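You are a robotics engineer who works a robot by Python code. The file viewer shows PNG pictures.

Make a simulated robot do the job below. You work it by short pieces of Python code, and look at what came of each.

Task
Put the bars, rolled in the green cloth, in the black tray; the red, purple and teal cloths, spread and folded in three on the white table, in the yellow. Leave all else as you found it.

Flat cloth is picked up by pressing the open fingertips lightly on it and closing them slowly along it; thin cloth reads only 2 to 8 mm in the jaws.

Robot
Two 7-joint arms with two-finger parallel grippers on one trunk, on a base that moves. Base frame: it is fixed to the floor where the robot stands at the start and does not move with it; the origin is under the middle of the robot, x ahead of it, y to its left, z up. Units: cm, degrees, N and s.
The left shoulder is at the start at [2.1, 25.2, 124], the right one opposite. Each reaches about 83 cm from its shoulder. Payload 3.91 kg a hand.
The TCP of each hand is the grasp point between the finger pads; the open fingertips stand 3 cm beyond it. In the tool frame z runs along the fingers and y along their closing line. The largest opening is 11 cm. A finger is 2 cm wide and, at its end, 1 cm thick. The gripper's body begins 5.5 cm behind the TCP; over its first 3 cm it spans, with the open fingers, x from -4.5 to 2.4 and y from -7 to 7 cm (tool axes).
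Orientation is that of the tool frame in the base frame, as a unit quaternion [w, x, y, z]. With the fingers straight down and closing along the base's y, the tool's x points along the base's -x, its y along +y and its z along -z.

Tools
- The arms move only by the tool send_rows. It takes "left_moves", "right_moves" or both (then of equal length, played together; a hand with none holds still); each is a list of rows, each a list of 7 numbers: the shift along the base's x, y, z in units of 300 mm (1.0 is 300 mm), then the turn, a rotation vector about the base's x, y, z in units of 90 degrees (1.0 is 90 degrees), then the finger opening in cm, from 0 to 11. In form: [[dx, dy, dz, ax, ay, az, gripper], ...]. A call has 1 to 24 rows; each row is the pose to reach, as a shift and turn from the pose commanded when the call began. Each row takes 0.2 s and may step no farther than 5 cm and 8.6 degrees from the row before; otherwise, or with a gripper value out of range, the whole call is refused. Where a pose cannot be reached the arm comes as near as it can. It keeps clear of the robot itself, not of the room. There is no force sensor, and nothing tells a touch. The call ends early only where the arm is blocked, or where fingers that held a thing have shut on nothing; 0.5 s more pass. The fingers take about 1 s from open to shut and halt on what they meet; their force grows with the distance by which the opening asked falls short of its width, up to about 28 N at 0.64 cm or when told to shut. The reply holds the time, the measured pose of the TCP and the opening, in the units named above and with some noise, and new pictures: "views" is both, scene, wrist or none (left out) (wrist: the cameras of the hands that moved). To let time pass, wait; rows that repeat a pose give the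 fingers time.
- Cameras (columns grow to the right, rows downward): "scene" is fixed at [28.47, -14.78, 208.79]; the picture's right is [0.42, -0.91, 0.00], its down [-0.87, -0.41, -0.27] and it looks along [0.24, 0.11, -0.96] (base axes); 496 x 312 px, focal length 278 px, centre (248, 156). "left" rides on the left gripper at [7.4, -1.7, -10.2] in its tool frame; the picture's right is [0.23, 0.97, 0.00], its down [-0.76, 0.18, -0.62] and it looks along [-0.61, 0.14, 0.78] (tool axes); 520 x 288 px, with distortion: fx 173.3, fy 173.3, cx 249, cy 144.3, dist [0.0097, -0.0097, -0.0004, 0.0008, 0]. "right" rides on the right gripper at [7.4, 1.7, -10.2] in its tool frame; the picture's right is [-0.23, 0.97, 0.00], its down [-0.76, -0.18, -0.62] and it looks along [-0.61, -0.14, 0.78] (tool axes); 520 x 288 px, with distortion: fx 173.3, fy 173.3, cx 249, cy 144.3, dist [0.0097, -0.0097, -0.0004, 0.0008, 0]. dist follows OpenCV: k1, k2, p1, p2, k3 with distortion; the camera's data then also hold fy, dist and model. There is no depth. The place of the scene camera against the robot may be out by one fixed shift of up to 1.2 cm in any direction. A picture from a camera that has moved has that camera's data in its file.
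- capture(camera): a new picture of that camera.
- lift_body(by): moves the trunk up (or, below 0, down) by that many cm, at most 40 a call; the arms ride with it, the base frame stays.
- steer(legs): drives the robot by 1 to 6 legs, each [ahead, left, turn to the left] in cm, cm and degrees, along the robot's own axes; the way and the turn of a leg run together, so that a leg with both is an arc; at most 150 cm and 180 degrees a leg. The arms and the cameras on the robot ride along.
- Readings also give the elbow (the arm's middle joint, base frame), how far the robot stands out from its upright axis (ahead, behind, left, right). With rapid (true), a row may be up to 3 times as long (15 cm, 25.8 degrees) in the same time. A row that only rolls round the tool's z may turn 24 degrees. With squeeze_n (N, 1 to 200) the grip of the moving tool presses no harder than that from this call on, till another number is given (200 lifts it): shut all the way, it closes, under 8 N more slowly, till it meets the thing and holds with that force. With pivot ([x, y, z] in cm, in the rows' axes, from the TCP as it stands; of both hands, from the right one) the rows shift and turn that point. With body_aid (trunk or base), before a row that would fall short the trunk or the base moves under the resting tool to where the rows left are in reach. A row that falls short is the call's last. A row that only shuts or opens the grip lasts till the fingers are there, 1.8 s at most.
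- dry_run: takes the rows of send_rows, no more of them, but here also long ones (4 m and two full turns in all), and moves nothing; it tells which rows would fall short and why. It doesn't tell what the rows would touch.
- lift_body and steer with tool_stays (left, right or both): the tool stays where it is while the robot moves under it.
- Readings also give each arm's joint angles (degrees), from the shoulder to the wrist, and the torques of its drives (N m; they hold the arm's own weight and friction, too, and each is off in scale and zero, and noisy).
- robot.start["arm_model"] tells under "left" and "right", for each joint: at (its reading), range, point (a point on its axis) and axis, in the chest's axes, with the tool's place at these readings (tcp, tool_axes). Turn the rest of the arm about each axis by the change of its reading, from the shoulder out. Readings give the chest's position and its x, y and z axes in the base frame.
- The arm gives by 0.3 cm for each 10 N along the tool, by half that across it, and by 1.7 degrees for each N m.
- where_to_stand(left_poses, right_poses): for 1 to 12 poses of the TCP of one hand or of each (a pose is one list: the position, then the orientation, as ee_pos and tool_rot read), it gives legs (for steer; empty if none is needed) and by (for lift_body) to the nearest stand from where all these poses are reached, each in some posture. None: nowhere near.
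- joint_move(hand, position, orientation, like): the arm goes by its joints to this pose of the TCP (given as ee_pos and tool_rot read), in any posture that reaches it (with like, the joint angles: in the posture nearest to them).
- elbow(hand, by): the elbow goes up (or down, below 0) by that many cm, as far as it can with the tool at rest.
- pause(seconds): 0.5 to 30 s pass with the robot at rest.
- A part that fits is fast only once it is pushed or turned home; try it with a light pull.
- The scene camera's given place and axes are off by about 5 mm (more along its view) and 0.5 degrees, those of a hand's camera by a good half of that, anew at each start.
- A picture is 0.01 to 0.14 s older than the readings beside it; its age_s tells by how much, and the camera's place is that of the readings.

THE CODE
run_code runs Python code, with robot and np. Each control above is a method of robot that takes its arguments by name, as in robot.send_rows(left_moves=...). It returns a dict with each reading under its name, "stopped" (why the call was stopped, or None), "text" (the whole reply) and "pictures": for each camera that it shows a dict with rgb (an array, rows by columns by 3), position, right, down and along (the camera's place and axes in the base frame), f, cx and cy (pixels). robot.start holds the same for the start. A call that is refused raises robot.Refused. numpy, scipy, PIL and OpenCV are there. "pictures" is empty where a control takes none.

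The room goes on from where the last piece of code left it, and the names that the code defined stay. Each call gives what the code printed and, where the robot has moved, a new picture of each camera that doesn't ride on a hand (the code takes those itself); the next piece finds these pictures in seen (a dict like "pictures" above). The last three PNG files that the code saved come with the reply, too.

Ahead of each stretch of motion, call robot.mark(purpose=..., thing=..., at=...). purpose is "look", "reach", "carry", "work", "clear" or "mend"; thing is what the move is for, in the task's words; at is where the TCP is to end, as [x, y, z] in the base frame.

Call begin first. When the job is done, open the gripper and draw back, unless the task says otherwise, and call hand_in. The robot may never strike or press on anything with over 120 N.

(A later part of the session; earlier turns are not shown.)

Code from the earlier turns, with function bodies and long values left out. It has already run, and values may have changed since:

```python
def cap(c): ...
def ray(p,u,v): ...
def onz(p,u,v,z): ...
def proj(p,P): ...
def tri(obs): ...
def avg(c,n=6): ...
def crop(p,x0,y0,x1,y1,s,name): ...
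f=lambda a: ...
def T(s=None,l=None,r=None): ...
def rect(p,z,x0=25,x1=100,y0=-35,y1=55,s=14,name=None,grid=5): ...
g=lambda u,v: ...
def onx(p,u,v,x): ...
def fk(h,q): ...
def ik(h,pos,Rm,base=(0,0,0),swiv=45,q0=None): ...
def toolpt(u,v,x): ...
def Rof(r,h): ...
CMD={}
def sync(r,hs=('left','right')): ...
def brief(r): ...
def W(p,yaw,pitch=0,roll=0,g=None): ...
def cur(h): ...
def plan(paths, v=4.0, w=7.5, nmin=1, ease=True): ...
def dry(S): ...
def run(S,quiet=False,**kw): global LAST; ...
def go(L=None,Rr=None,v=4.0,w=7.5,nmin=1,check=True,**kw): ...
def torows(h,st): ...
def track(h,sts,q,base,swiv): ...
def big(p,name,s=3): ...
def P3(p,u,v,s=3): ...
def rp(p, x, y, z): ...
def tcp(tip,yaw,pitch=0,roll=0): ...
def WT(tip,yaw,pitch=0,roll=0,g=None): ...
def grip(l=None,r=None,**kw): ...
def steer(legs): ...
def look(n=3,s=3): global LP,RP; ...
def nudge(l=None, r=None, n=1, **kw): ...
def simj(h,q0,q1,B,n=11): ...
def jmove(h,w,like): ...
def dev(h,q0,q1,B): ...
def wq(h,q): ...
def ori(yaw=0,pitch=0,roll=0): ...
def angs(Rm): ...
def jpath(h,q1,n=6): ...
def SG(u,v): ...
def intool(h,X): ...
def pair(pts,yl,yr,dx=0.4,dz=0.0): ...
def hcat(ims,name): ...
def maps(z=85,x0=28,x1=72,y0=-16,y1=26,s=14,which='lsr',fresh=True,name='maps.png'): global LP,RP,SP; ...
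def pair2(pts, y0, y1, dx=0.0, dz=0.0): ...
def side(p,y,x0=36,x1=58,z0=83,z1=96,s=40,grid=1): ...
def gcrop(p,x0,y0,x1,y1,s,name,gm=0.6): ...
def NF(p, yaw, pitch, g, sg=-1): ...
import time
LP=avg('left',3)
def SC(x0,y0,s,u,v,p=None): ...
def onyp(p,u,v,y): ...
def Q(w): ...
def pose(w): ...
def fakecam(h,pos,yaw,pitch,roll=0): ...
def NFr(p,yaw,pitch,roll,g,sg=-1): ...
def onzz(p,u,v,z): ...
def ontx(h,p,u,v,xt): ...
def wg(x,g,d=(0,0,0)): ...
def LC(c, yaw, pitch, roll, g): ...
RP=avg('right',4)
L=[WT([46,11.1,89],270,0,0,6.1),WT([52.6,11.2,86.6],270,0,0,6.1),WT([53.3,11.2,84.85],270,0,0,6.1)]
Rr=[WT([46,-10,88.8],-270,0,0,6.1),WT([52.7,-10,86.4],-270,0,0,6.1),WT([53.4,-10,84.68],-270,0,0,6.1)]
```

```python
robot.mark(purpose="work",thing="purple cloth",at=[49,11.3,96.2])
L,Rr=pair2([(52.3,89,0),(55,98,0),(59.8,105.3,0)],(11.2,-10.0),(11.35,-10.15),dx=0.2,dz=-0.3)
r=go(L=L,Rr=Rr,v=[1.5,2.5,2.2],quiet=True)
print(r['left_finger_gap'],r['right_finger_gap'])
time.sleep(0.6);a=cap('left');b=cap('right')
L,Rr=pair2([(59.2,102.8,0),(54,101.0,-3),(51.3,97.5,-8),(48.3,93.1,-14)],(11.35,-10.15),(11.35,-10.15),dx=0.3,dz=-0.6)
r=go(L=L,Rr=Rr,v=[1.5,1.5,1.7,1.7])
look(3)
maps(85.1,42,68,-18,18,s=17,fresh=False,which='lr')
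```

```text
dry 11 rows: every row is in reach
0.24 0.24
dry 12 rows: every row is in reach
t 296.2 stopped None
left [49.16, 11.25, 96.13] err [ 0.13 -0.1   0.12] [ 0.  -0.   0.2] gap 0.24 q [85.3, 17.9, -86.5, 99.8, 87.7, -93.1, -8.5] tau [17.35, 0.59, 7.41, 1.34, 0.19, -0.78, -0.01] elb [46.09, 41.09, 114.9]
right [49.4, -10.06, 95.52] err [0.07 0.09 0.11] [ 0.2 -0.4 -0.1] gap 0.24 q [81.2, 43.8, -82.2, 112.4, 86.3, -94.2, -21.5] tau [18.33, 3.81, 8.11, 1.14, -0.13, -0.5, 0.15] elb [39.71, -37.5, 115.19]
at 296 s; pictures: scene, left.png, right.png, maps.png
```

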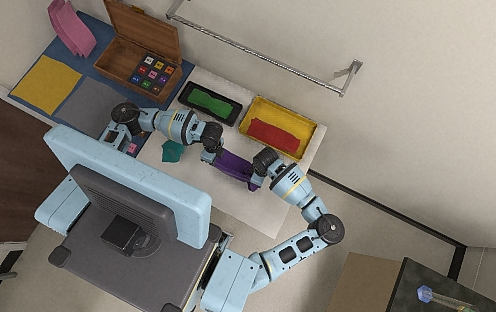

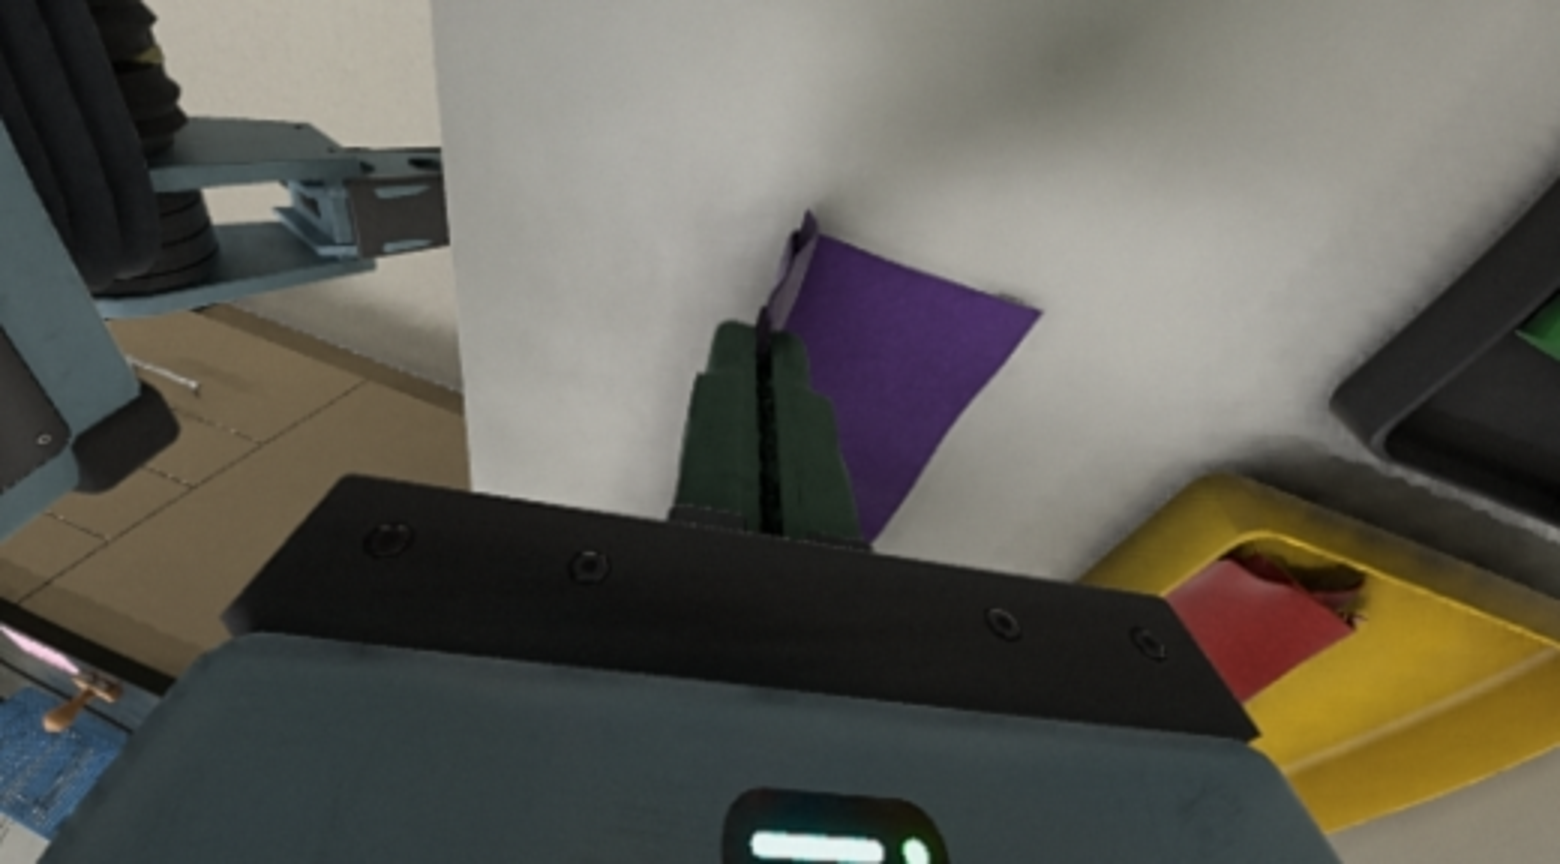

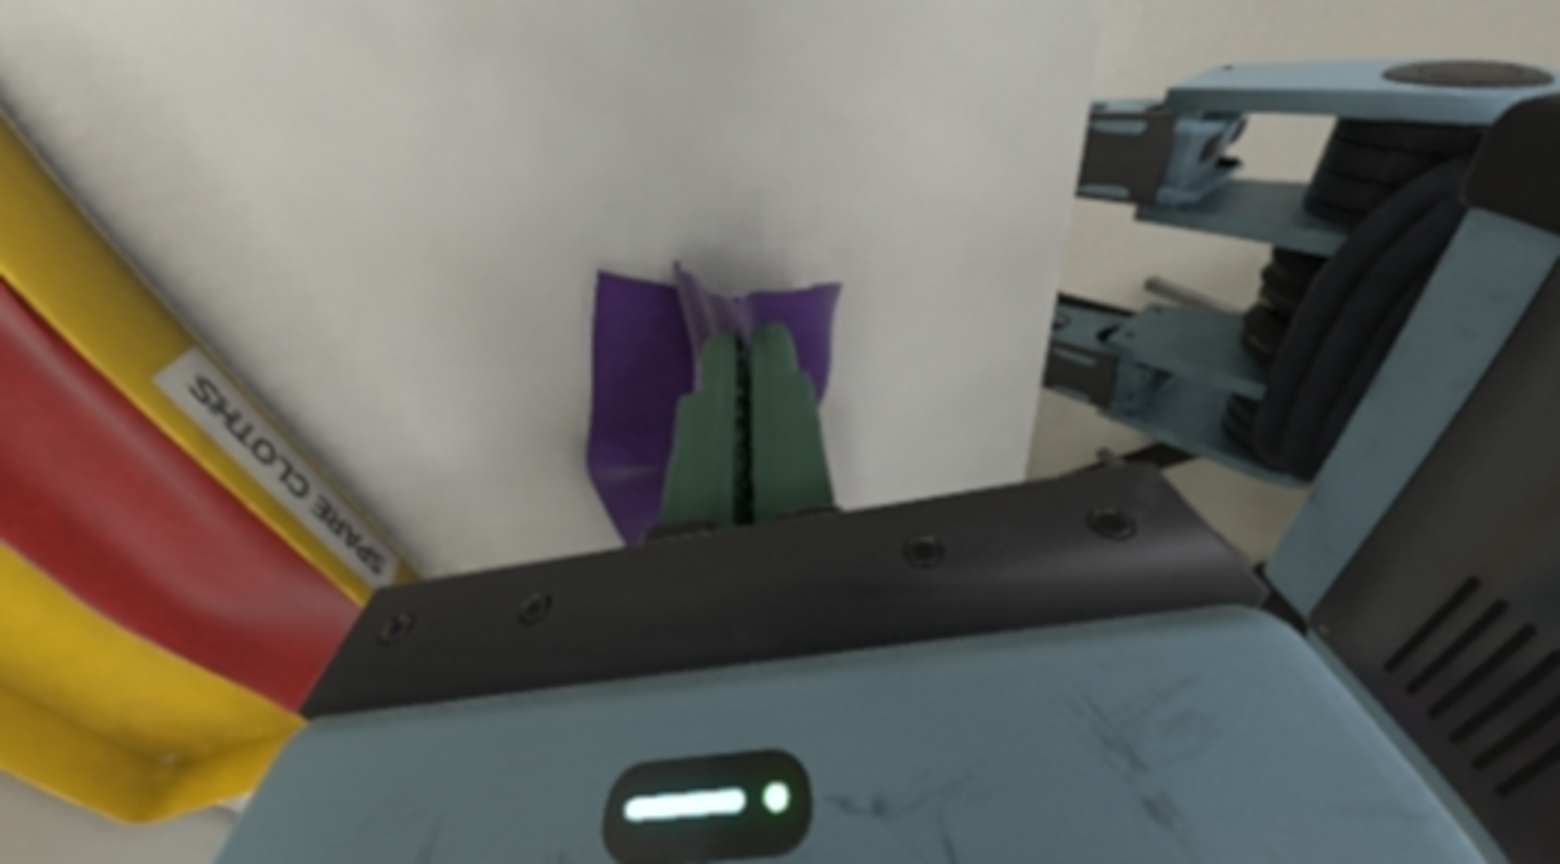

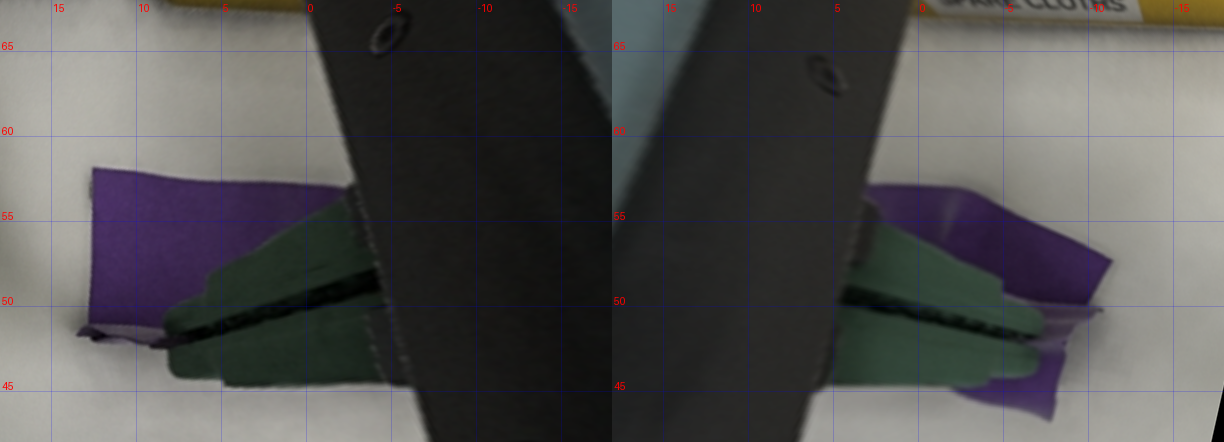

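```python
hcat([gcrop(a,200,30,310,140,7,None),gcrop(b,200,30,310,140,7,None)],'c.png')
gcrop(avg('scene',3),190,125,280,205,12,'s.png',0.8)
print(a['position'],b['position'])
```

```text
[ 58.1   18.59 118.6 ] [ 58.36 -17.55 118.22]
at 296 s; pictures: c.png, s.png
```

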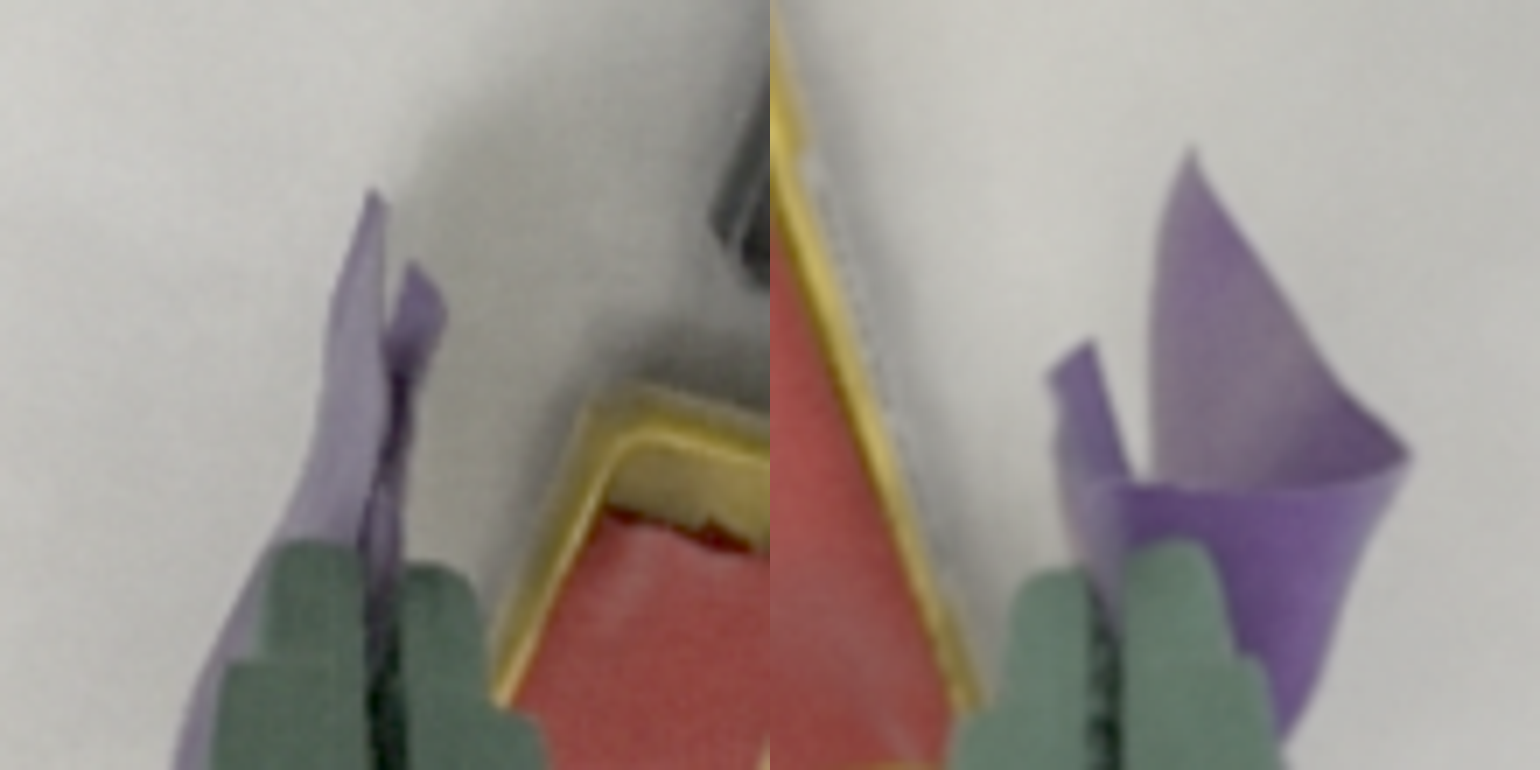

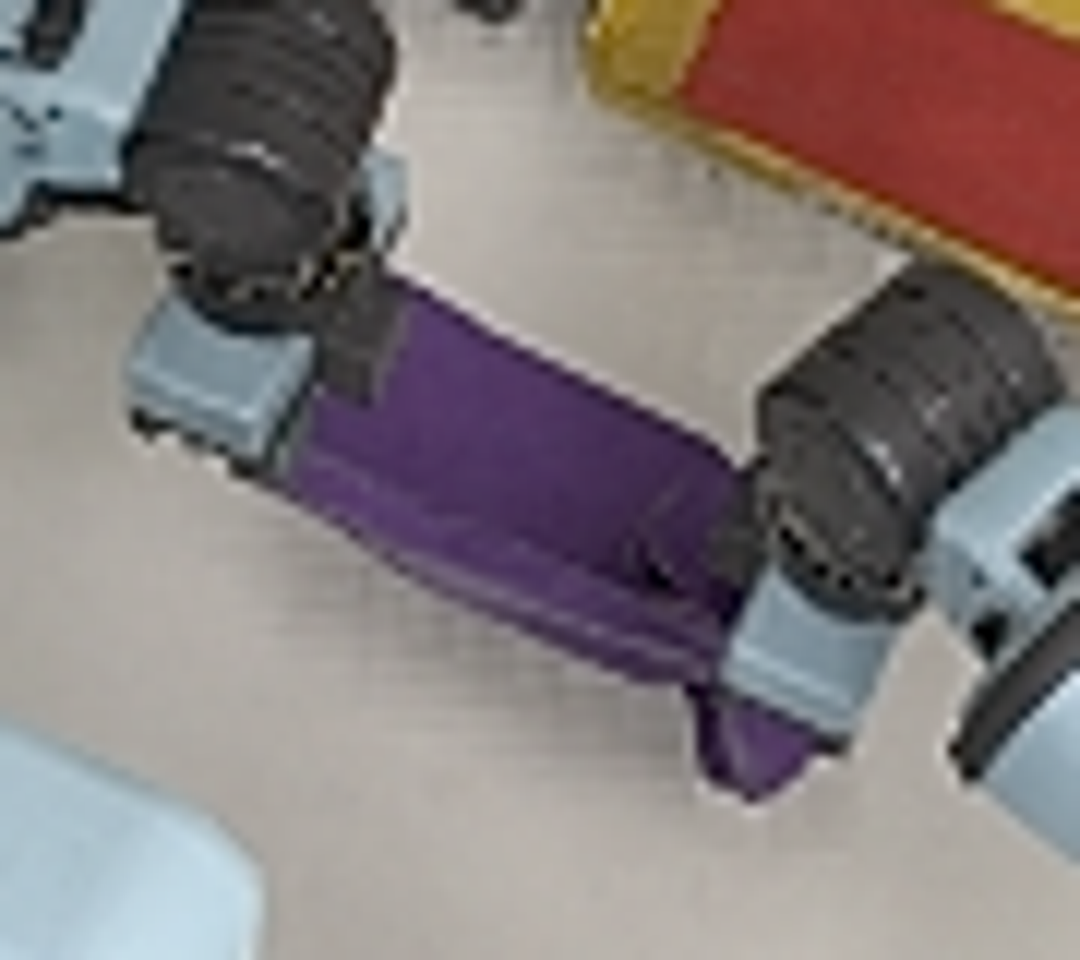

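```python
robot.mark(purpose="mend",thing="purple cloth",at=[61,11.6,108.5])
L=[WT([52,11.5,98],270,-5),WT([57,11.6,103],270,3),WT([61.5,11.65,105.6],270,8)]
Rr=[WT([52.5,-10.3,97.6],-270,8),WT([57.4,-10.45,102.6],-270,28),WT([61.8,-10.5,105.2],-270,45)]
r=go(L=L,Rr=Rr,v=2.2)
time.sleep(1);look(1);gcrop(cap('scene'),195,105,295,190,10,'s.png',0.8)
```

```text
dry 9 rows: every row is in reach
t 298.4 stopped None
left [61.08, 11.43, 108.65] err [-0.   -0.22  0.08] [-0.4 -0.  -0.4] gap 0.24 q [100.9, 16.3, -82.4, 91.7, 81.2, -94.6, -16.2] tau [20.04, 3.6, 7.36, -0.88, -0.6, -1.53, 0.02] elb [47.58, 40.3, 123.69]
right [59.72, -10.2, 107.46] err [0.04 0.3  0.14] [0.5 0.2 0.2] gap 0.24 q [88.9, 49.8, -81.5, 131.2, 38.3, -86.1, -9.5] tau [16.77, 4.65, 8.25, -0.81, -1.0, -1.23, 0.15] elb [38.49, -40.11, 118.99]
at 301 s; pictures: scene, left.png, right.png, s.png
```

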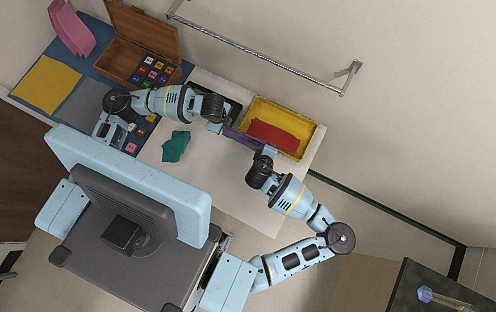

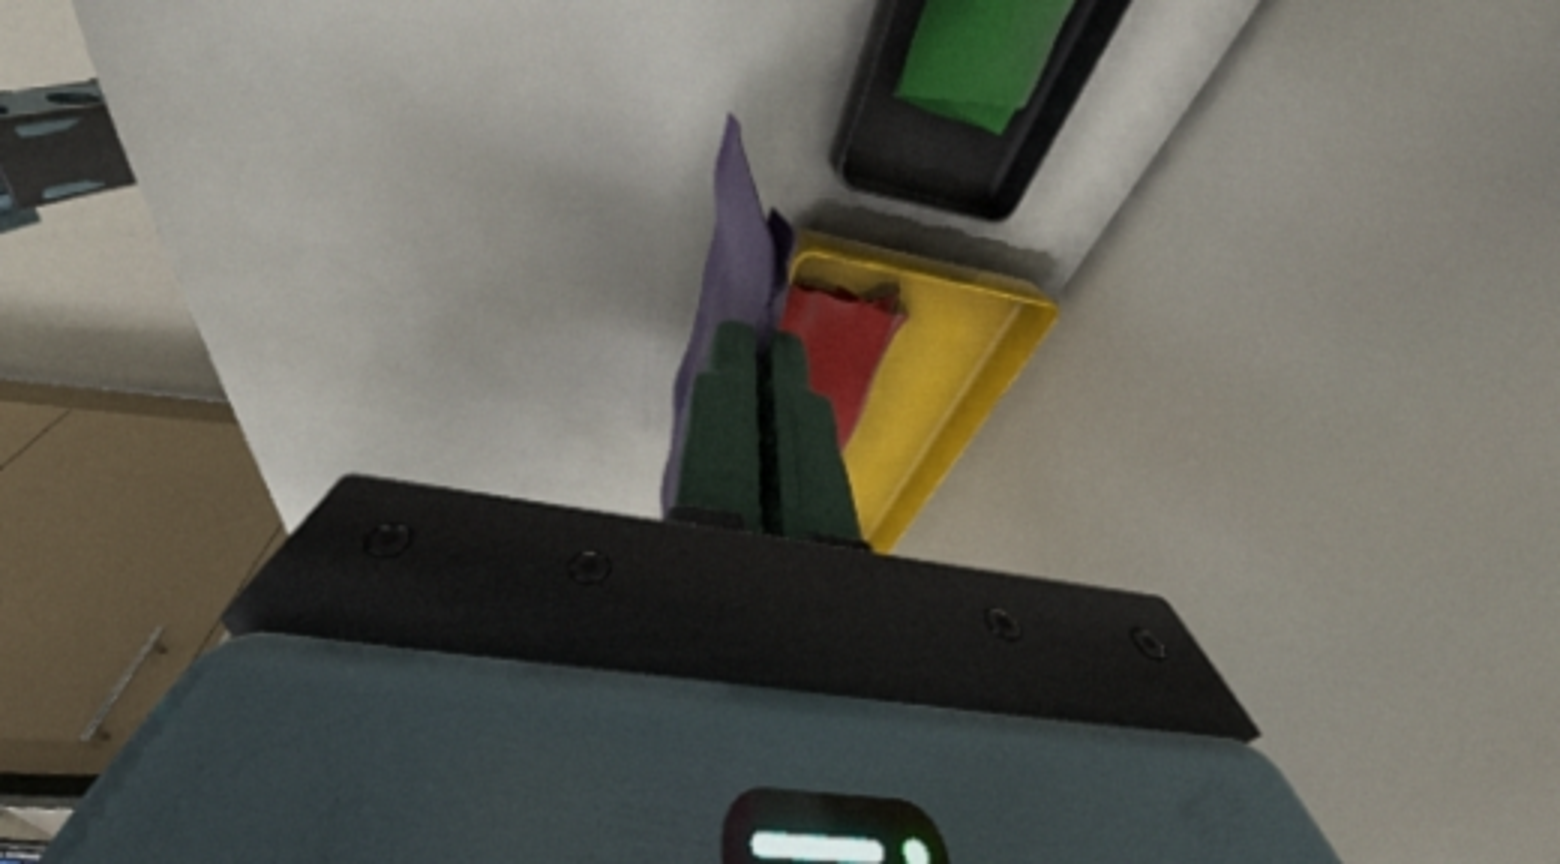

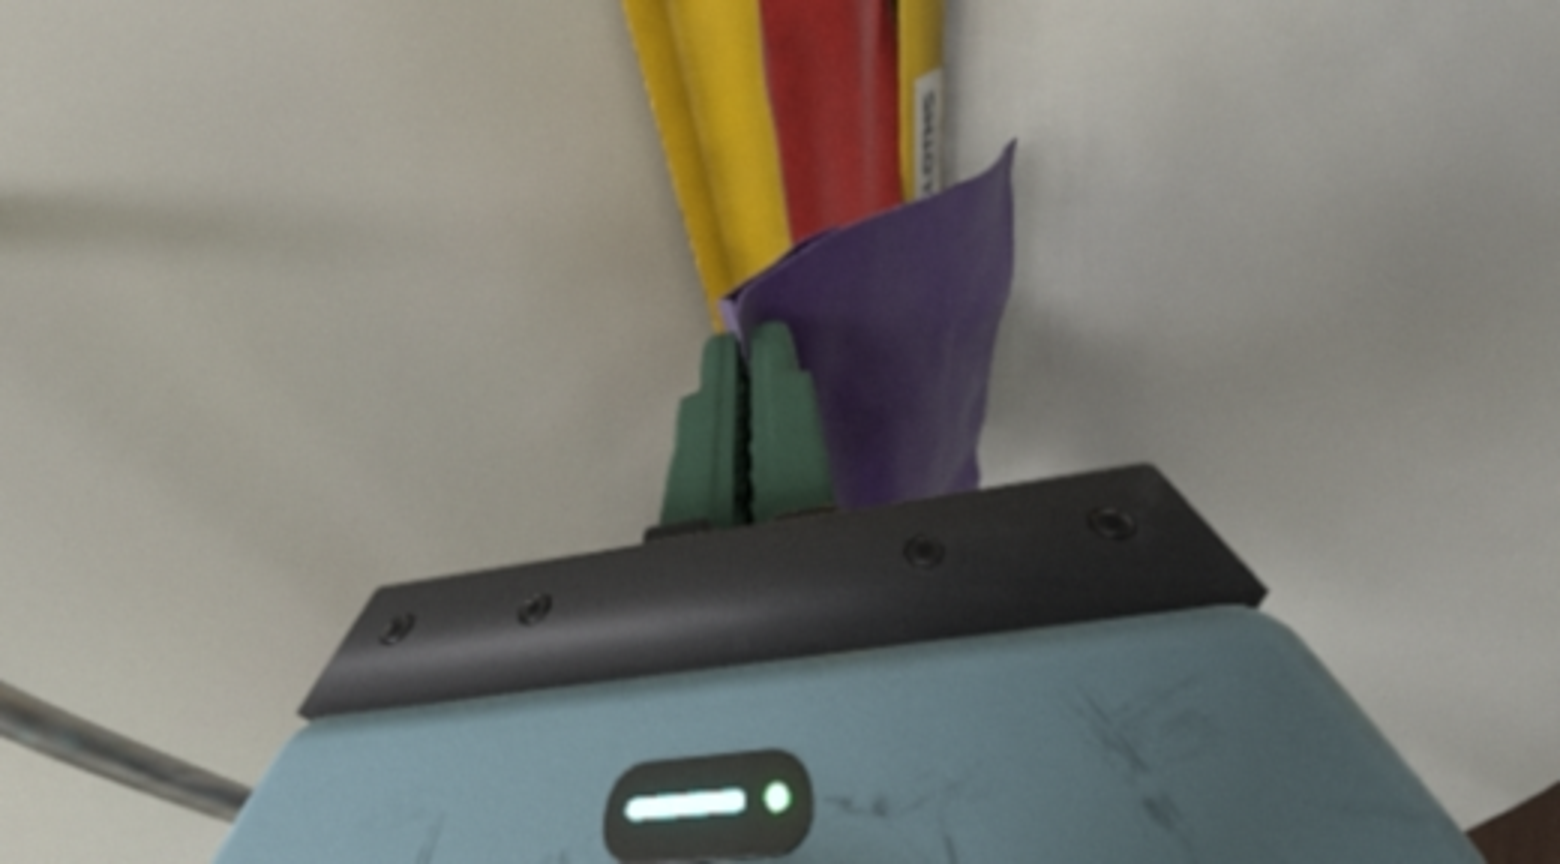

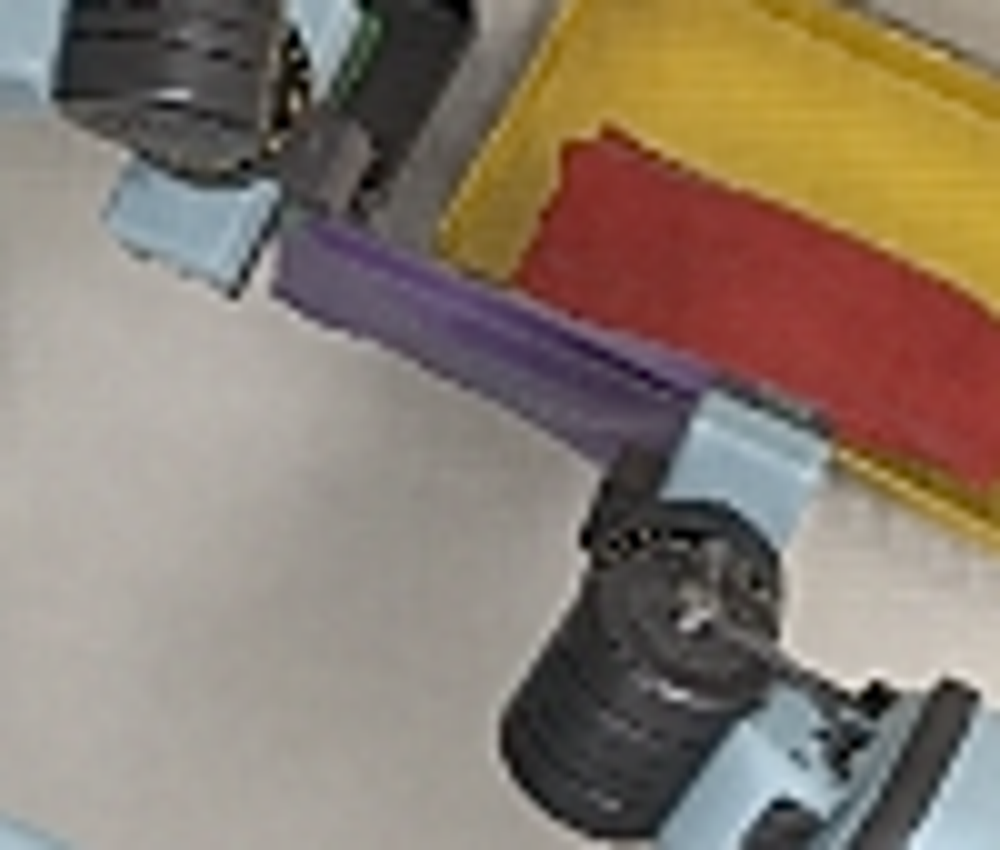

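```python
robot.mark(purpose="work",thing="purple cloth",at=[50.5,11.4,96.2])
pts=[(60.8,102.8),(55.5,101.0),(52.8,97.5),(49.8,93.1)]
L=[WT([x,11.38,z],270,p) for (x,z),p in zip(pts,(5,0,-6,-12))]
Rr=[WT([x+0.3,-10.2,z-0.5],-270,p) for (x,z),p in zip(pts,(38,26,14,2))]
r=go(L=L,Rr=Rr,v=[1.5,1.5,1.7,1.7])
look(3)
maps(85.1,42,68,-18,18,s=17,fresh=False,which='lr')
```

```text
dry 12 rows: every row is in reach
t 303.5 stopped None
left [50.51, 11.3, 96.13] err [ 0.09 -0.08  0.1 ] [ 0.1 -0.3 -0.3] gap 0.24 q [86.5, 17.7, -87.2, 98.5, 86.4, -92.3, -9.8] tau [17.84, 0.43, 7.42, 0.81, 0.15, -0.85, -0.03] elb [46.29, 41.0, 115.41]
right [50.15, -10.09, 95.73] err [0.15 0.11 0.13] [ 0.2 -0.2 -0.2] gap 0.24 q [81.1, 47.2, -83.3, 122.4, 71.3, -89.3, -15.3] tau [17.96, 3.35, 8.07, 1.3, -0.14, -0.62, 0.05] elb [38.49, -39.0, 115.49]
at 304 s; pictures: scene, left.png, right.png, maps.png
```

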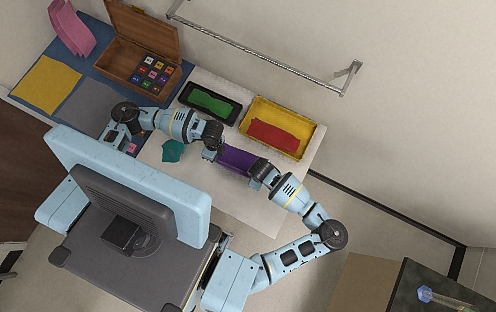

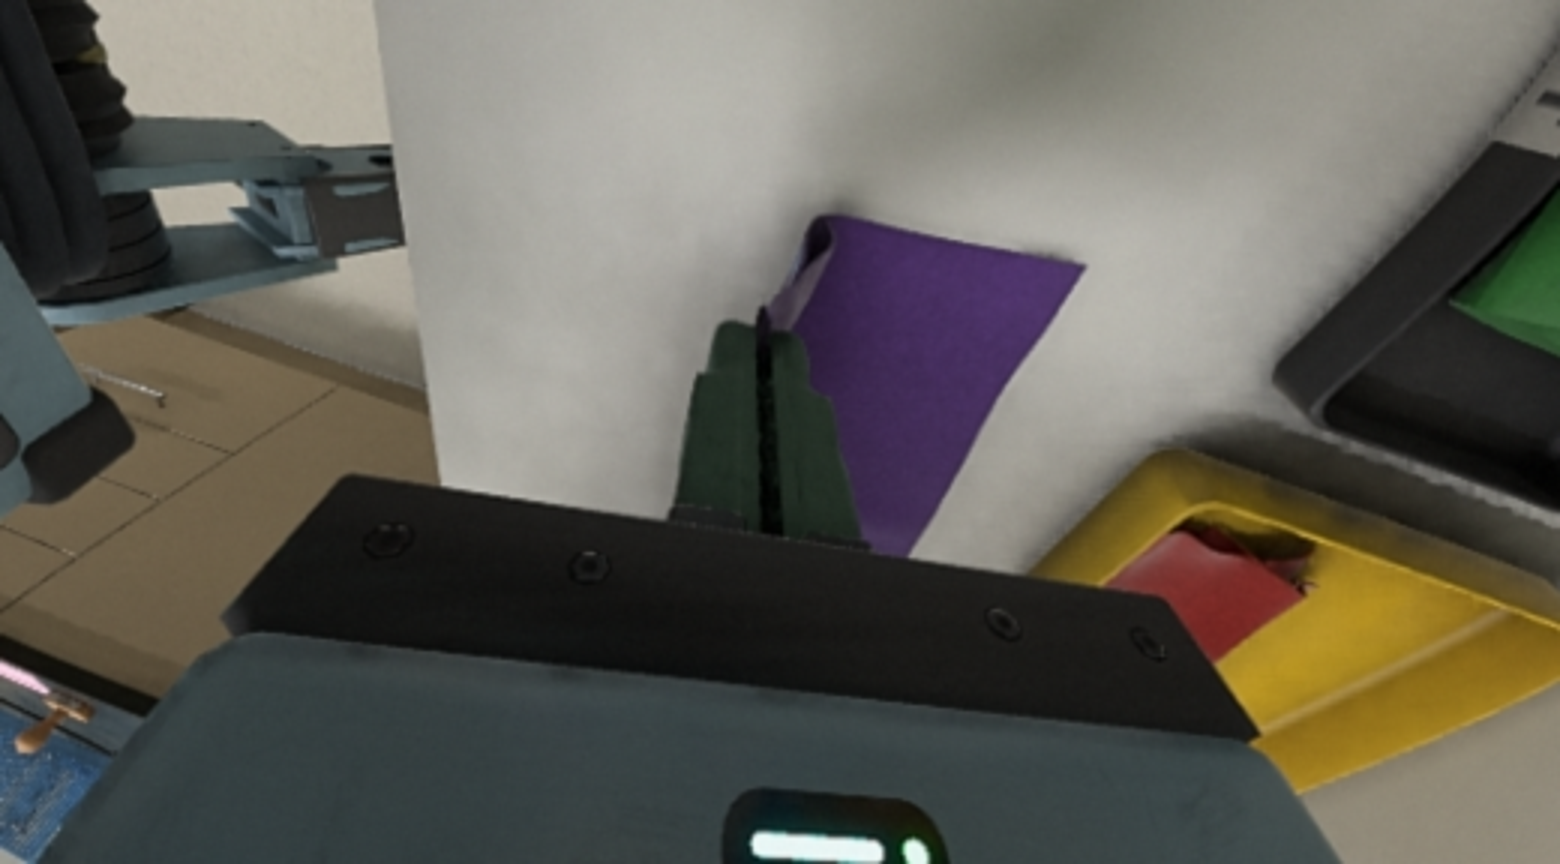

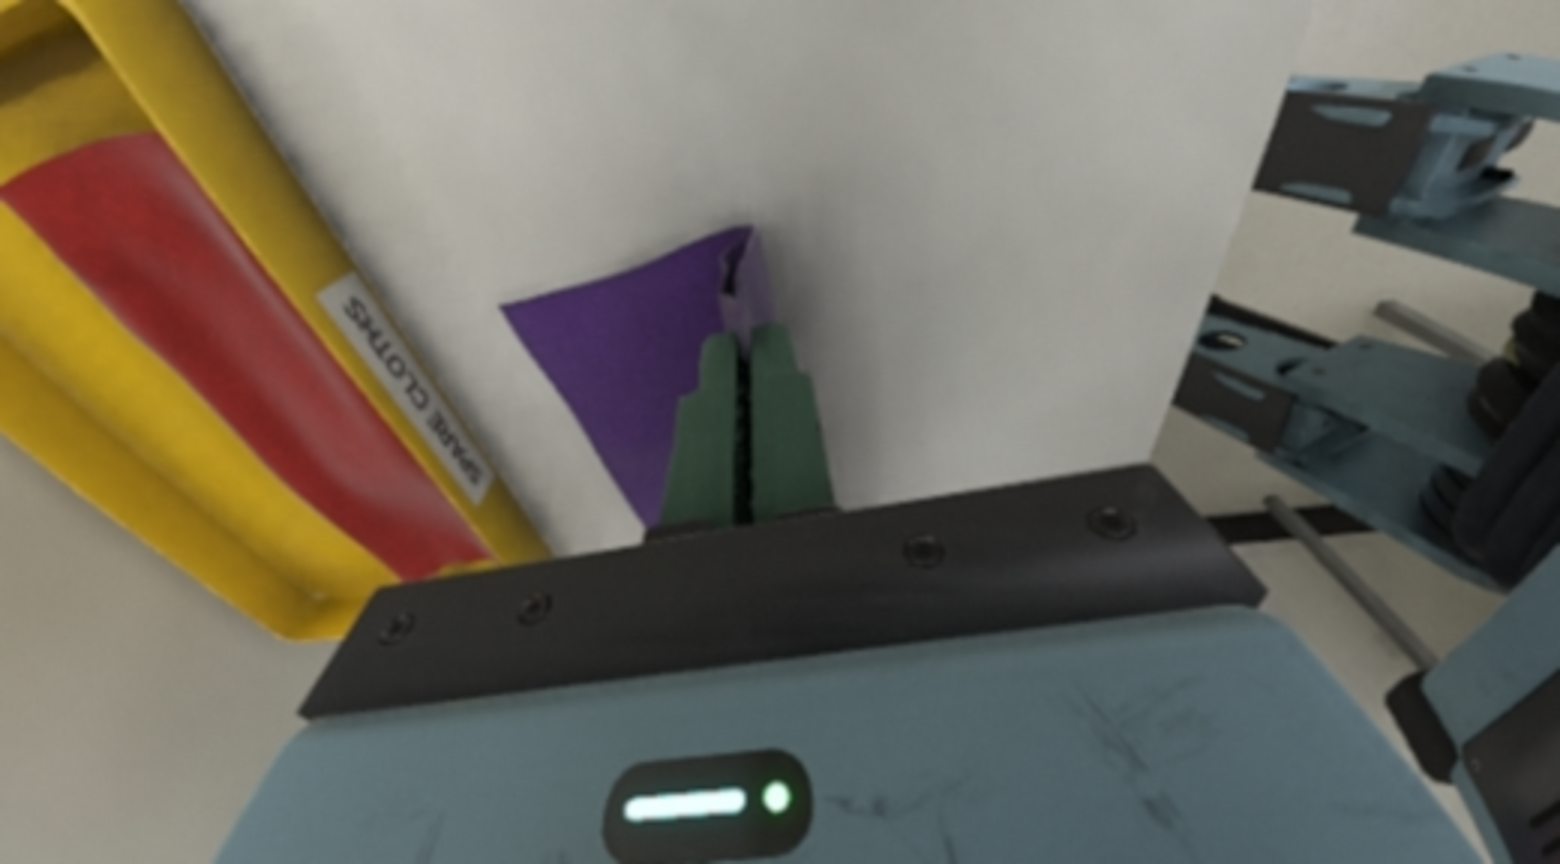

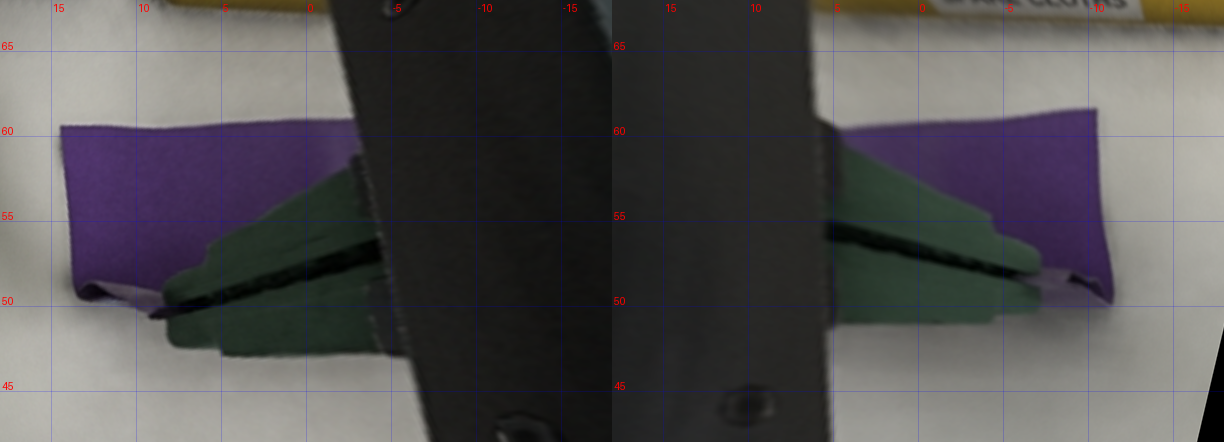

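```python
look(3)
SP=avg('scene',3)
gcrop(SP,150,30,380,230,4,'scene.png',0.8)
```

```text
at 304 s; pictures: left.png, right.png, scene.png
```

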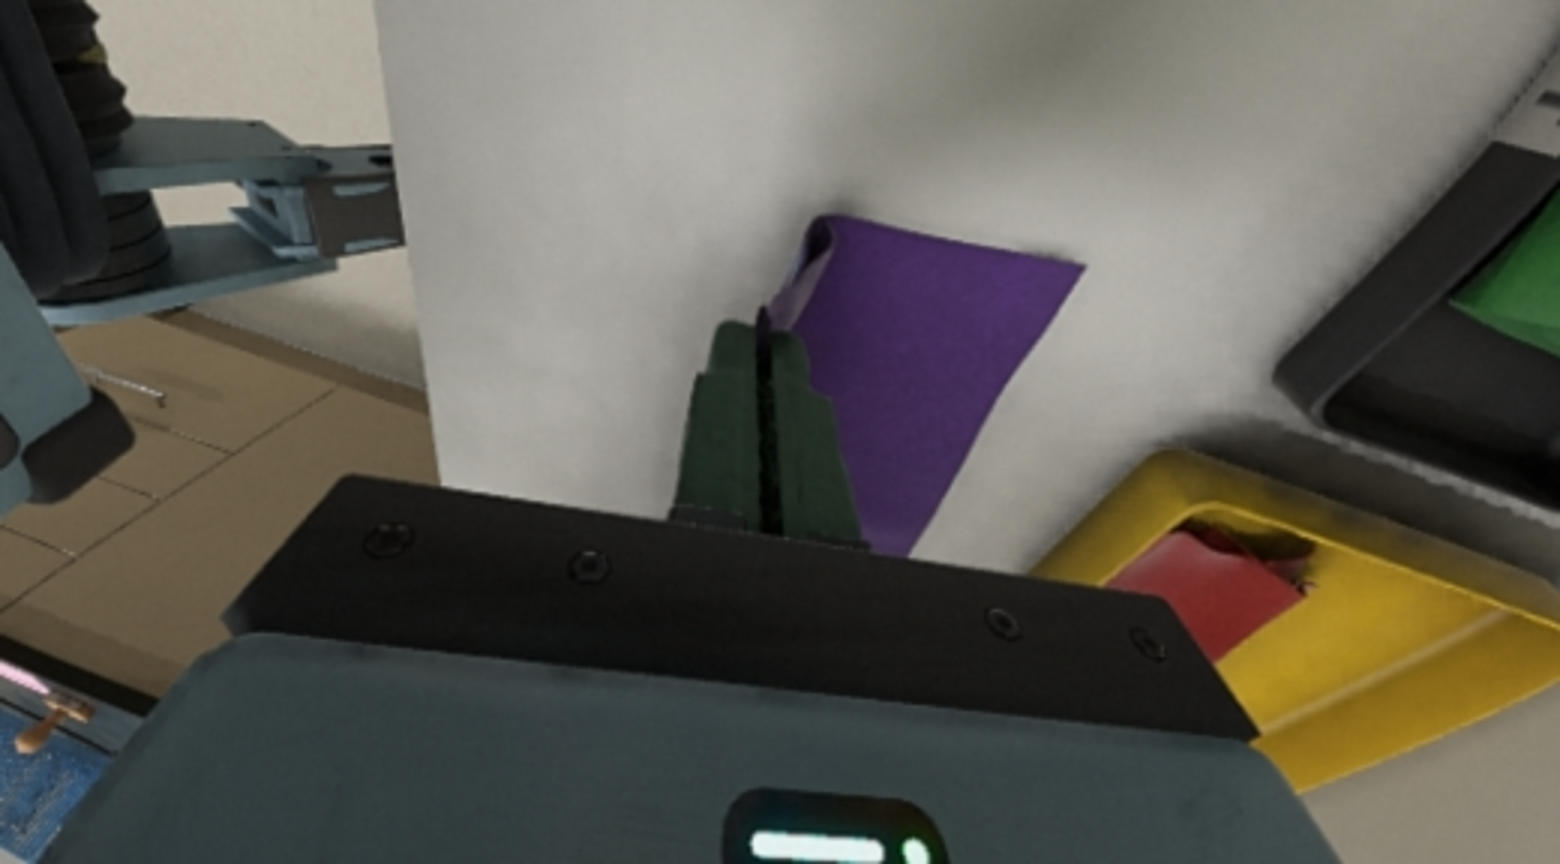

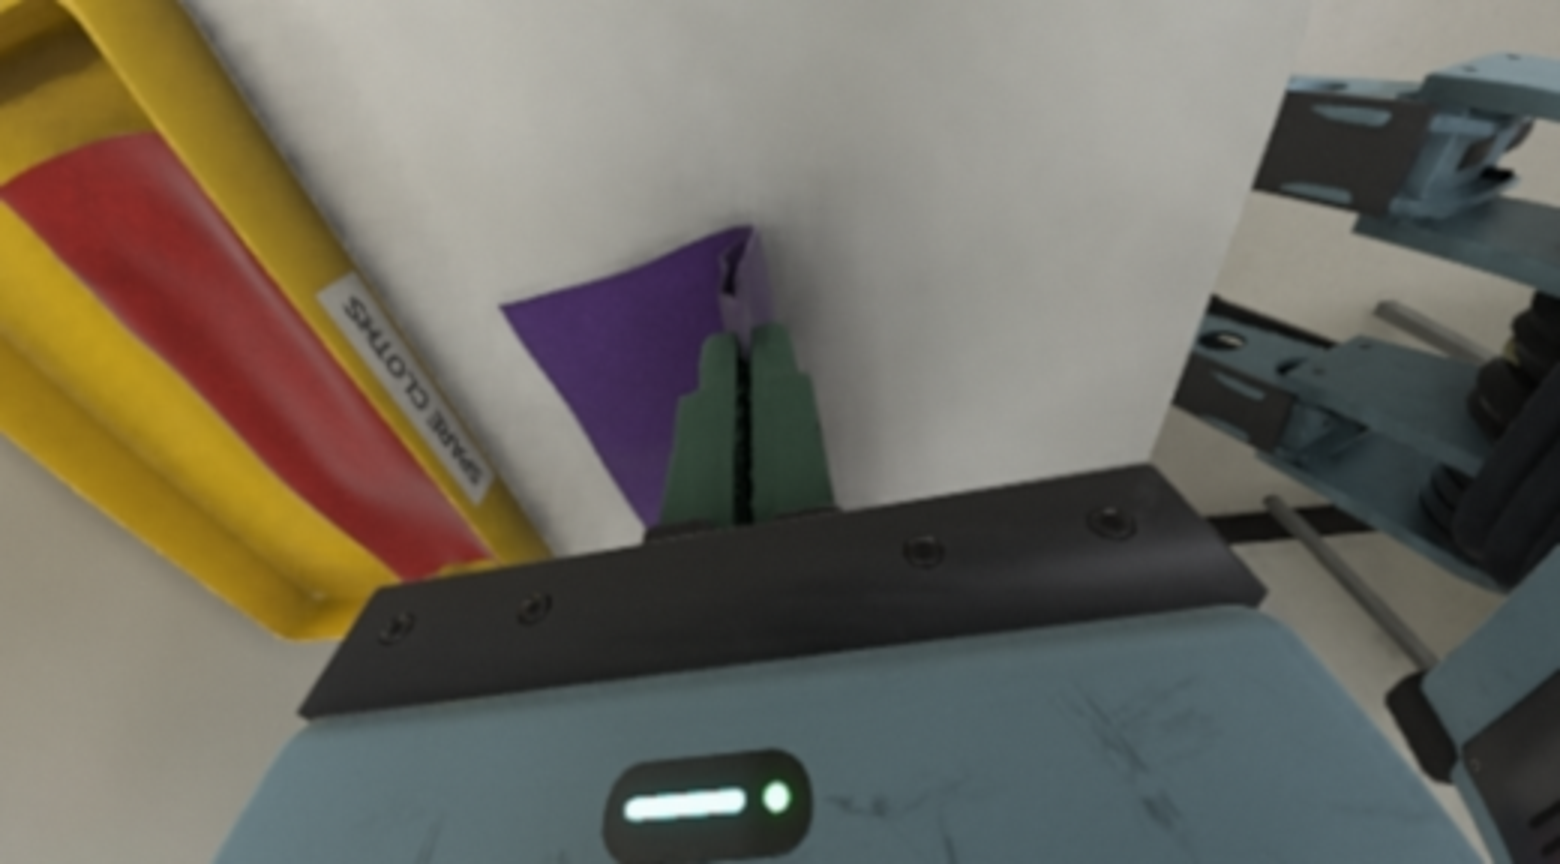

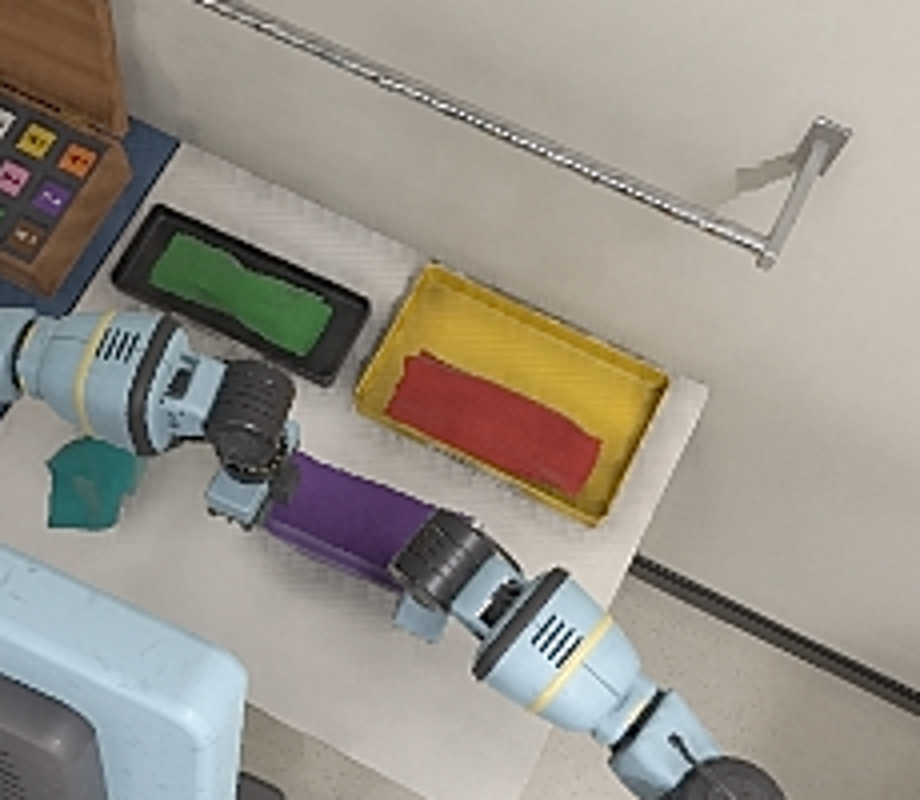

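```python
robot.mark(purpose='work',thing='purple cloth',at=[59.3,12.1,89.5])
L=[WT([50.7,11.45,91.8],270,-18),WT([54.2,11.8,89.4],270,-28),WT([57.6,12.1,87.0],270,-35)]
Rr=[WT([51.1,-10.1,91.4],-270,-10),WT([54.8,-9.75,89.1],-270,-25),WT([58.5,-9.4,86.7],-270,-35)]
r=go(L,Rr,v=1.3,w=4)
look(3)
```

```text
dry 11 rows: every row is in reach
t 306.2 stopped None
left [59.33, 11.97, 89.48] err [ 0.01 -0.13  0.02] [-0.1 -0.   0.1] gap 0.24 q [81.9, -2.2, -86.3, 38.2, 96.8, -103.5, -48.5] tau [20.91, -0.73, 4.08, 1.02, -0.07, -0.9, 0.03] elb [46.0, 29.5, 112.79]
right [60.27, -9.32, 89.16] err [0.05 0.08 0.  ] [ 0.3 -0.1 -0.2] gap 0.24 q [80.8, 19.0, -84.7, 54.1, 95.2, -105.0, -53.3] tau [24.7, 1.35, 7.1, 0.85, -0.08, -0.6, -0.02] elb [45.5, -24.59, 112.5]
at 306 s; pictures: scene, left.png, right.png
```

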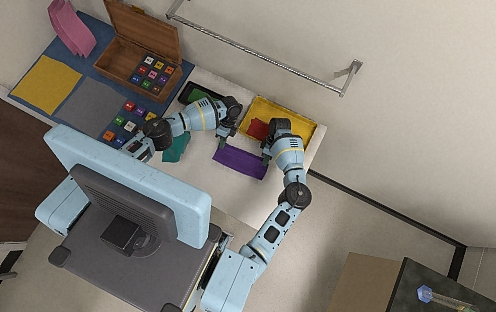

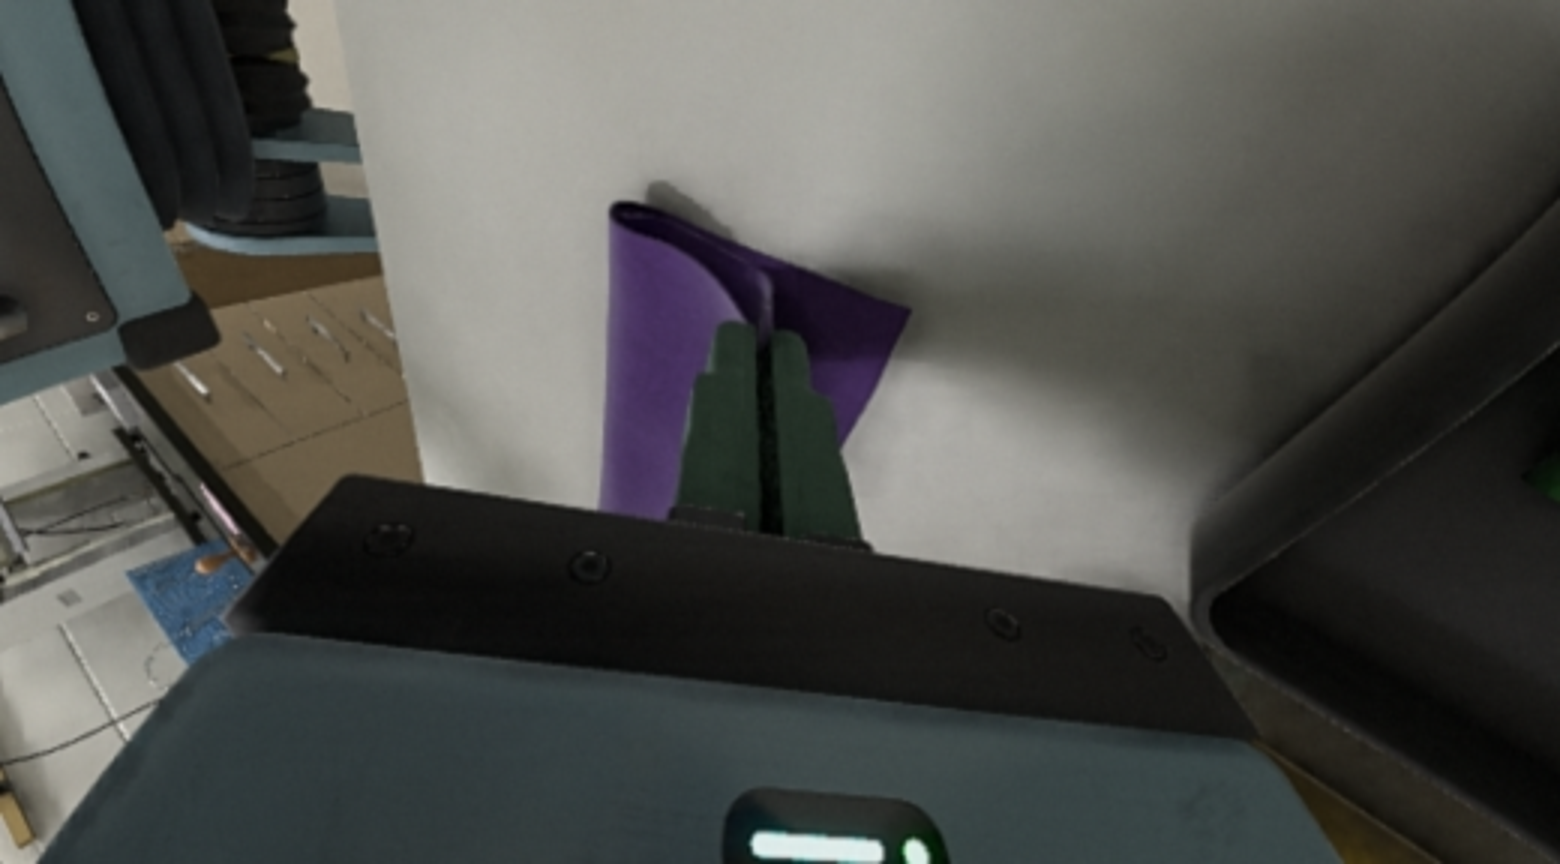

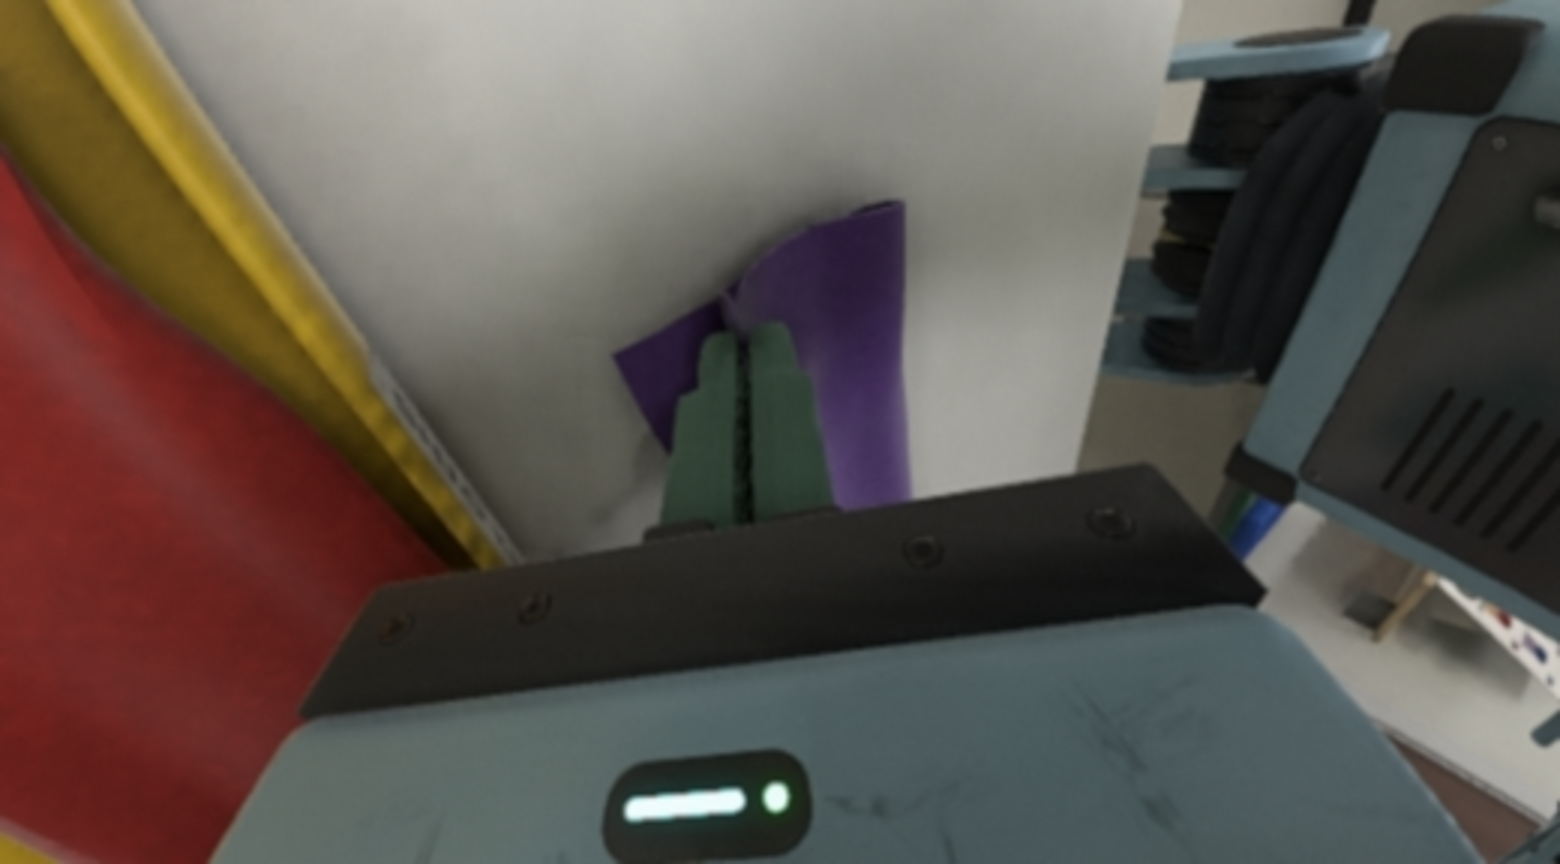

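```python
maps(85.1,44,68,-16,20,s=24)
hcat([side(LP,14.0,46,64,83,92,s=42),side(RP,-10.9,46,64,83,92,s=42)],'side.png')
hcat([gcrop(LP,190,50,320,160,6,None),gcrop(RP,190,50,320,160,6,None)],'crop.png')
```

```text
at 306 s; pictures: side.png, crop.png
```

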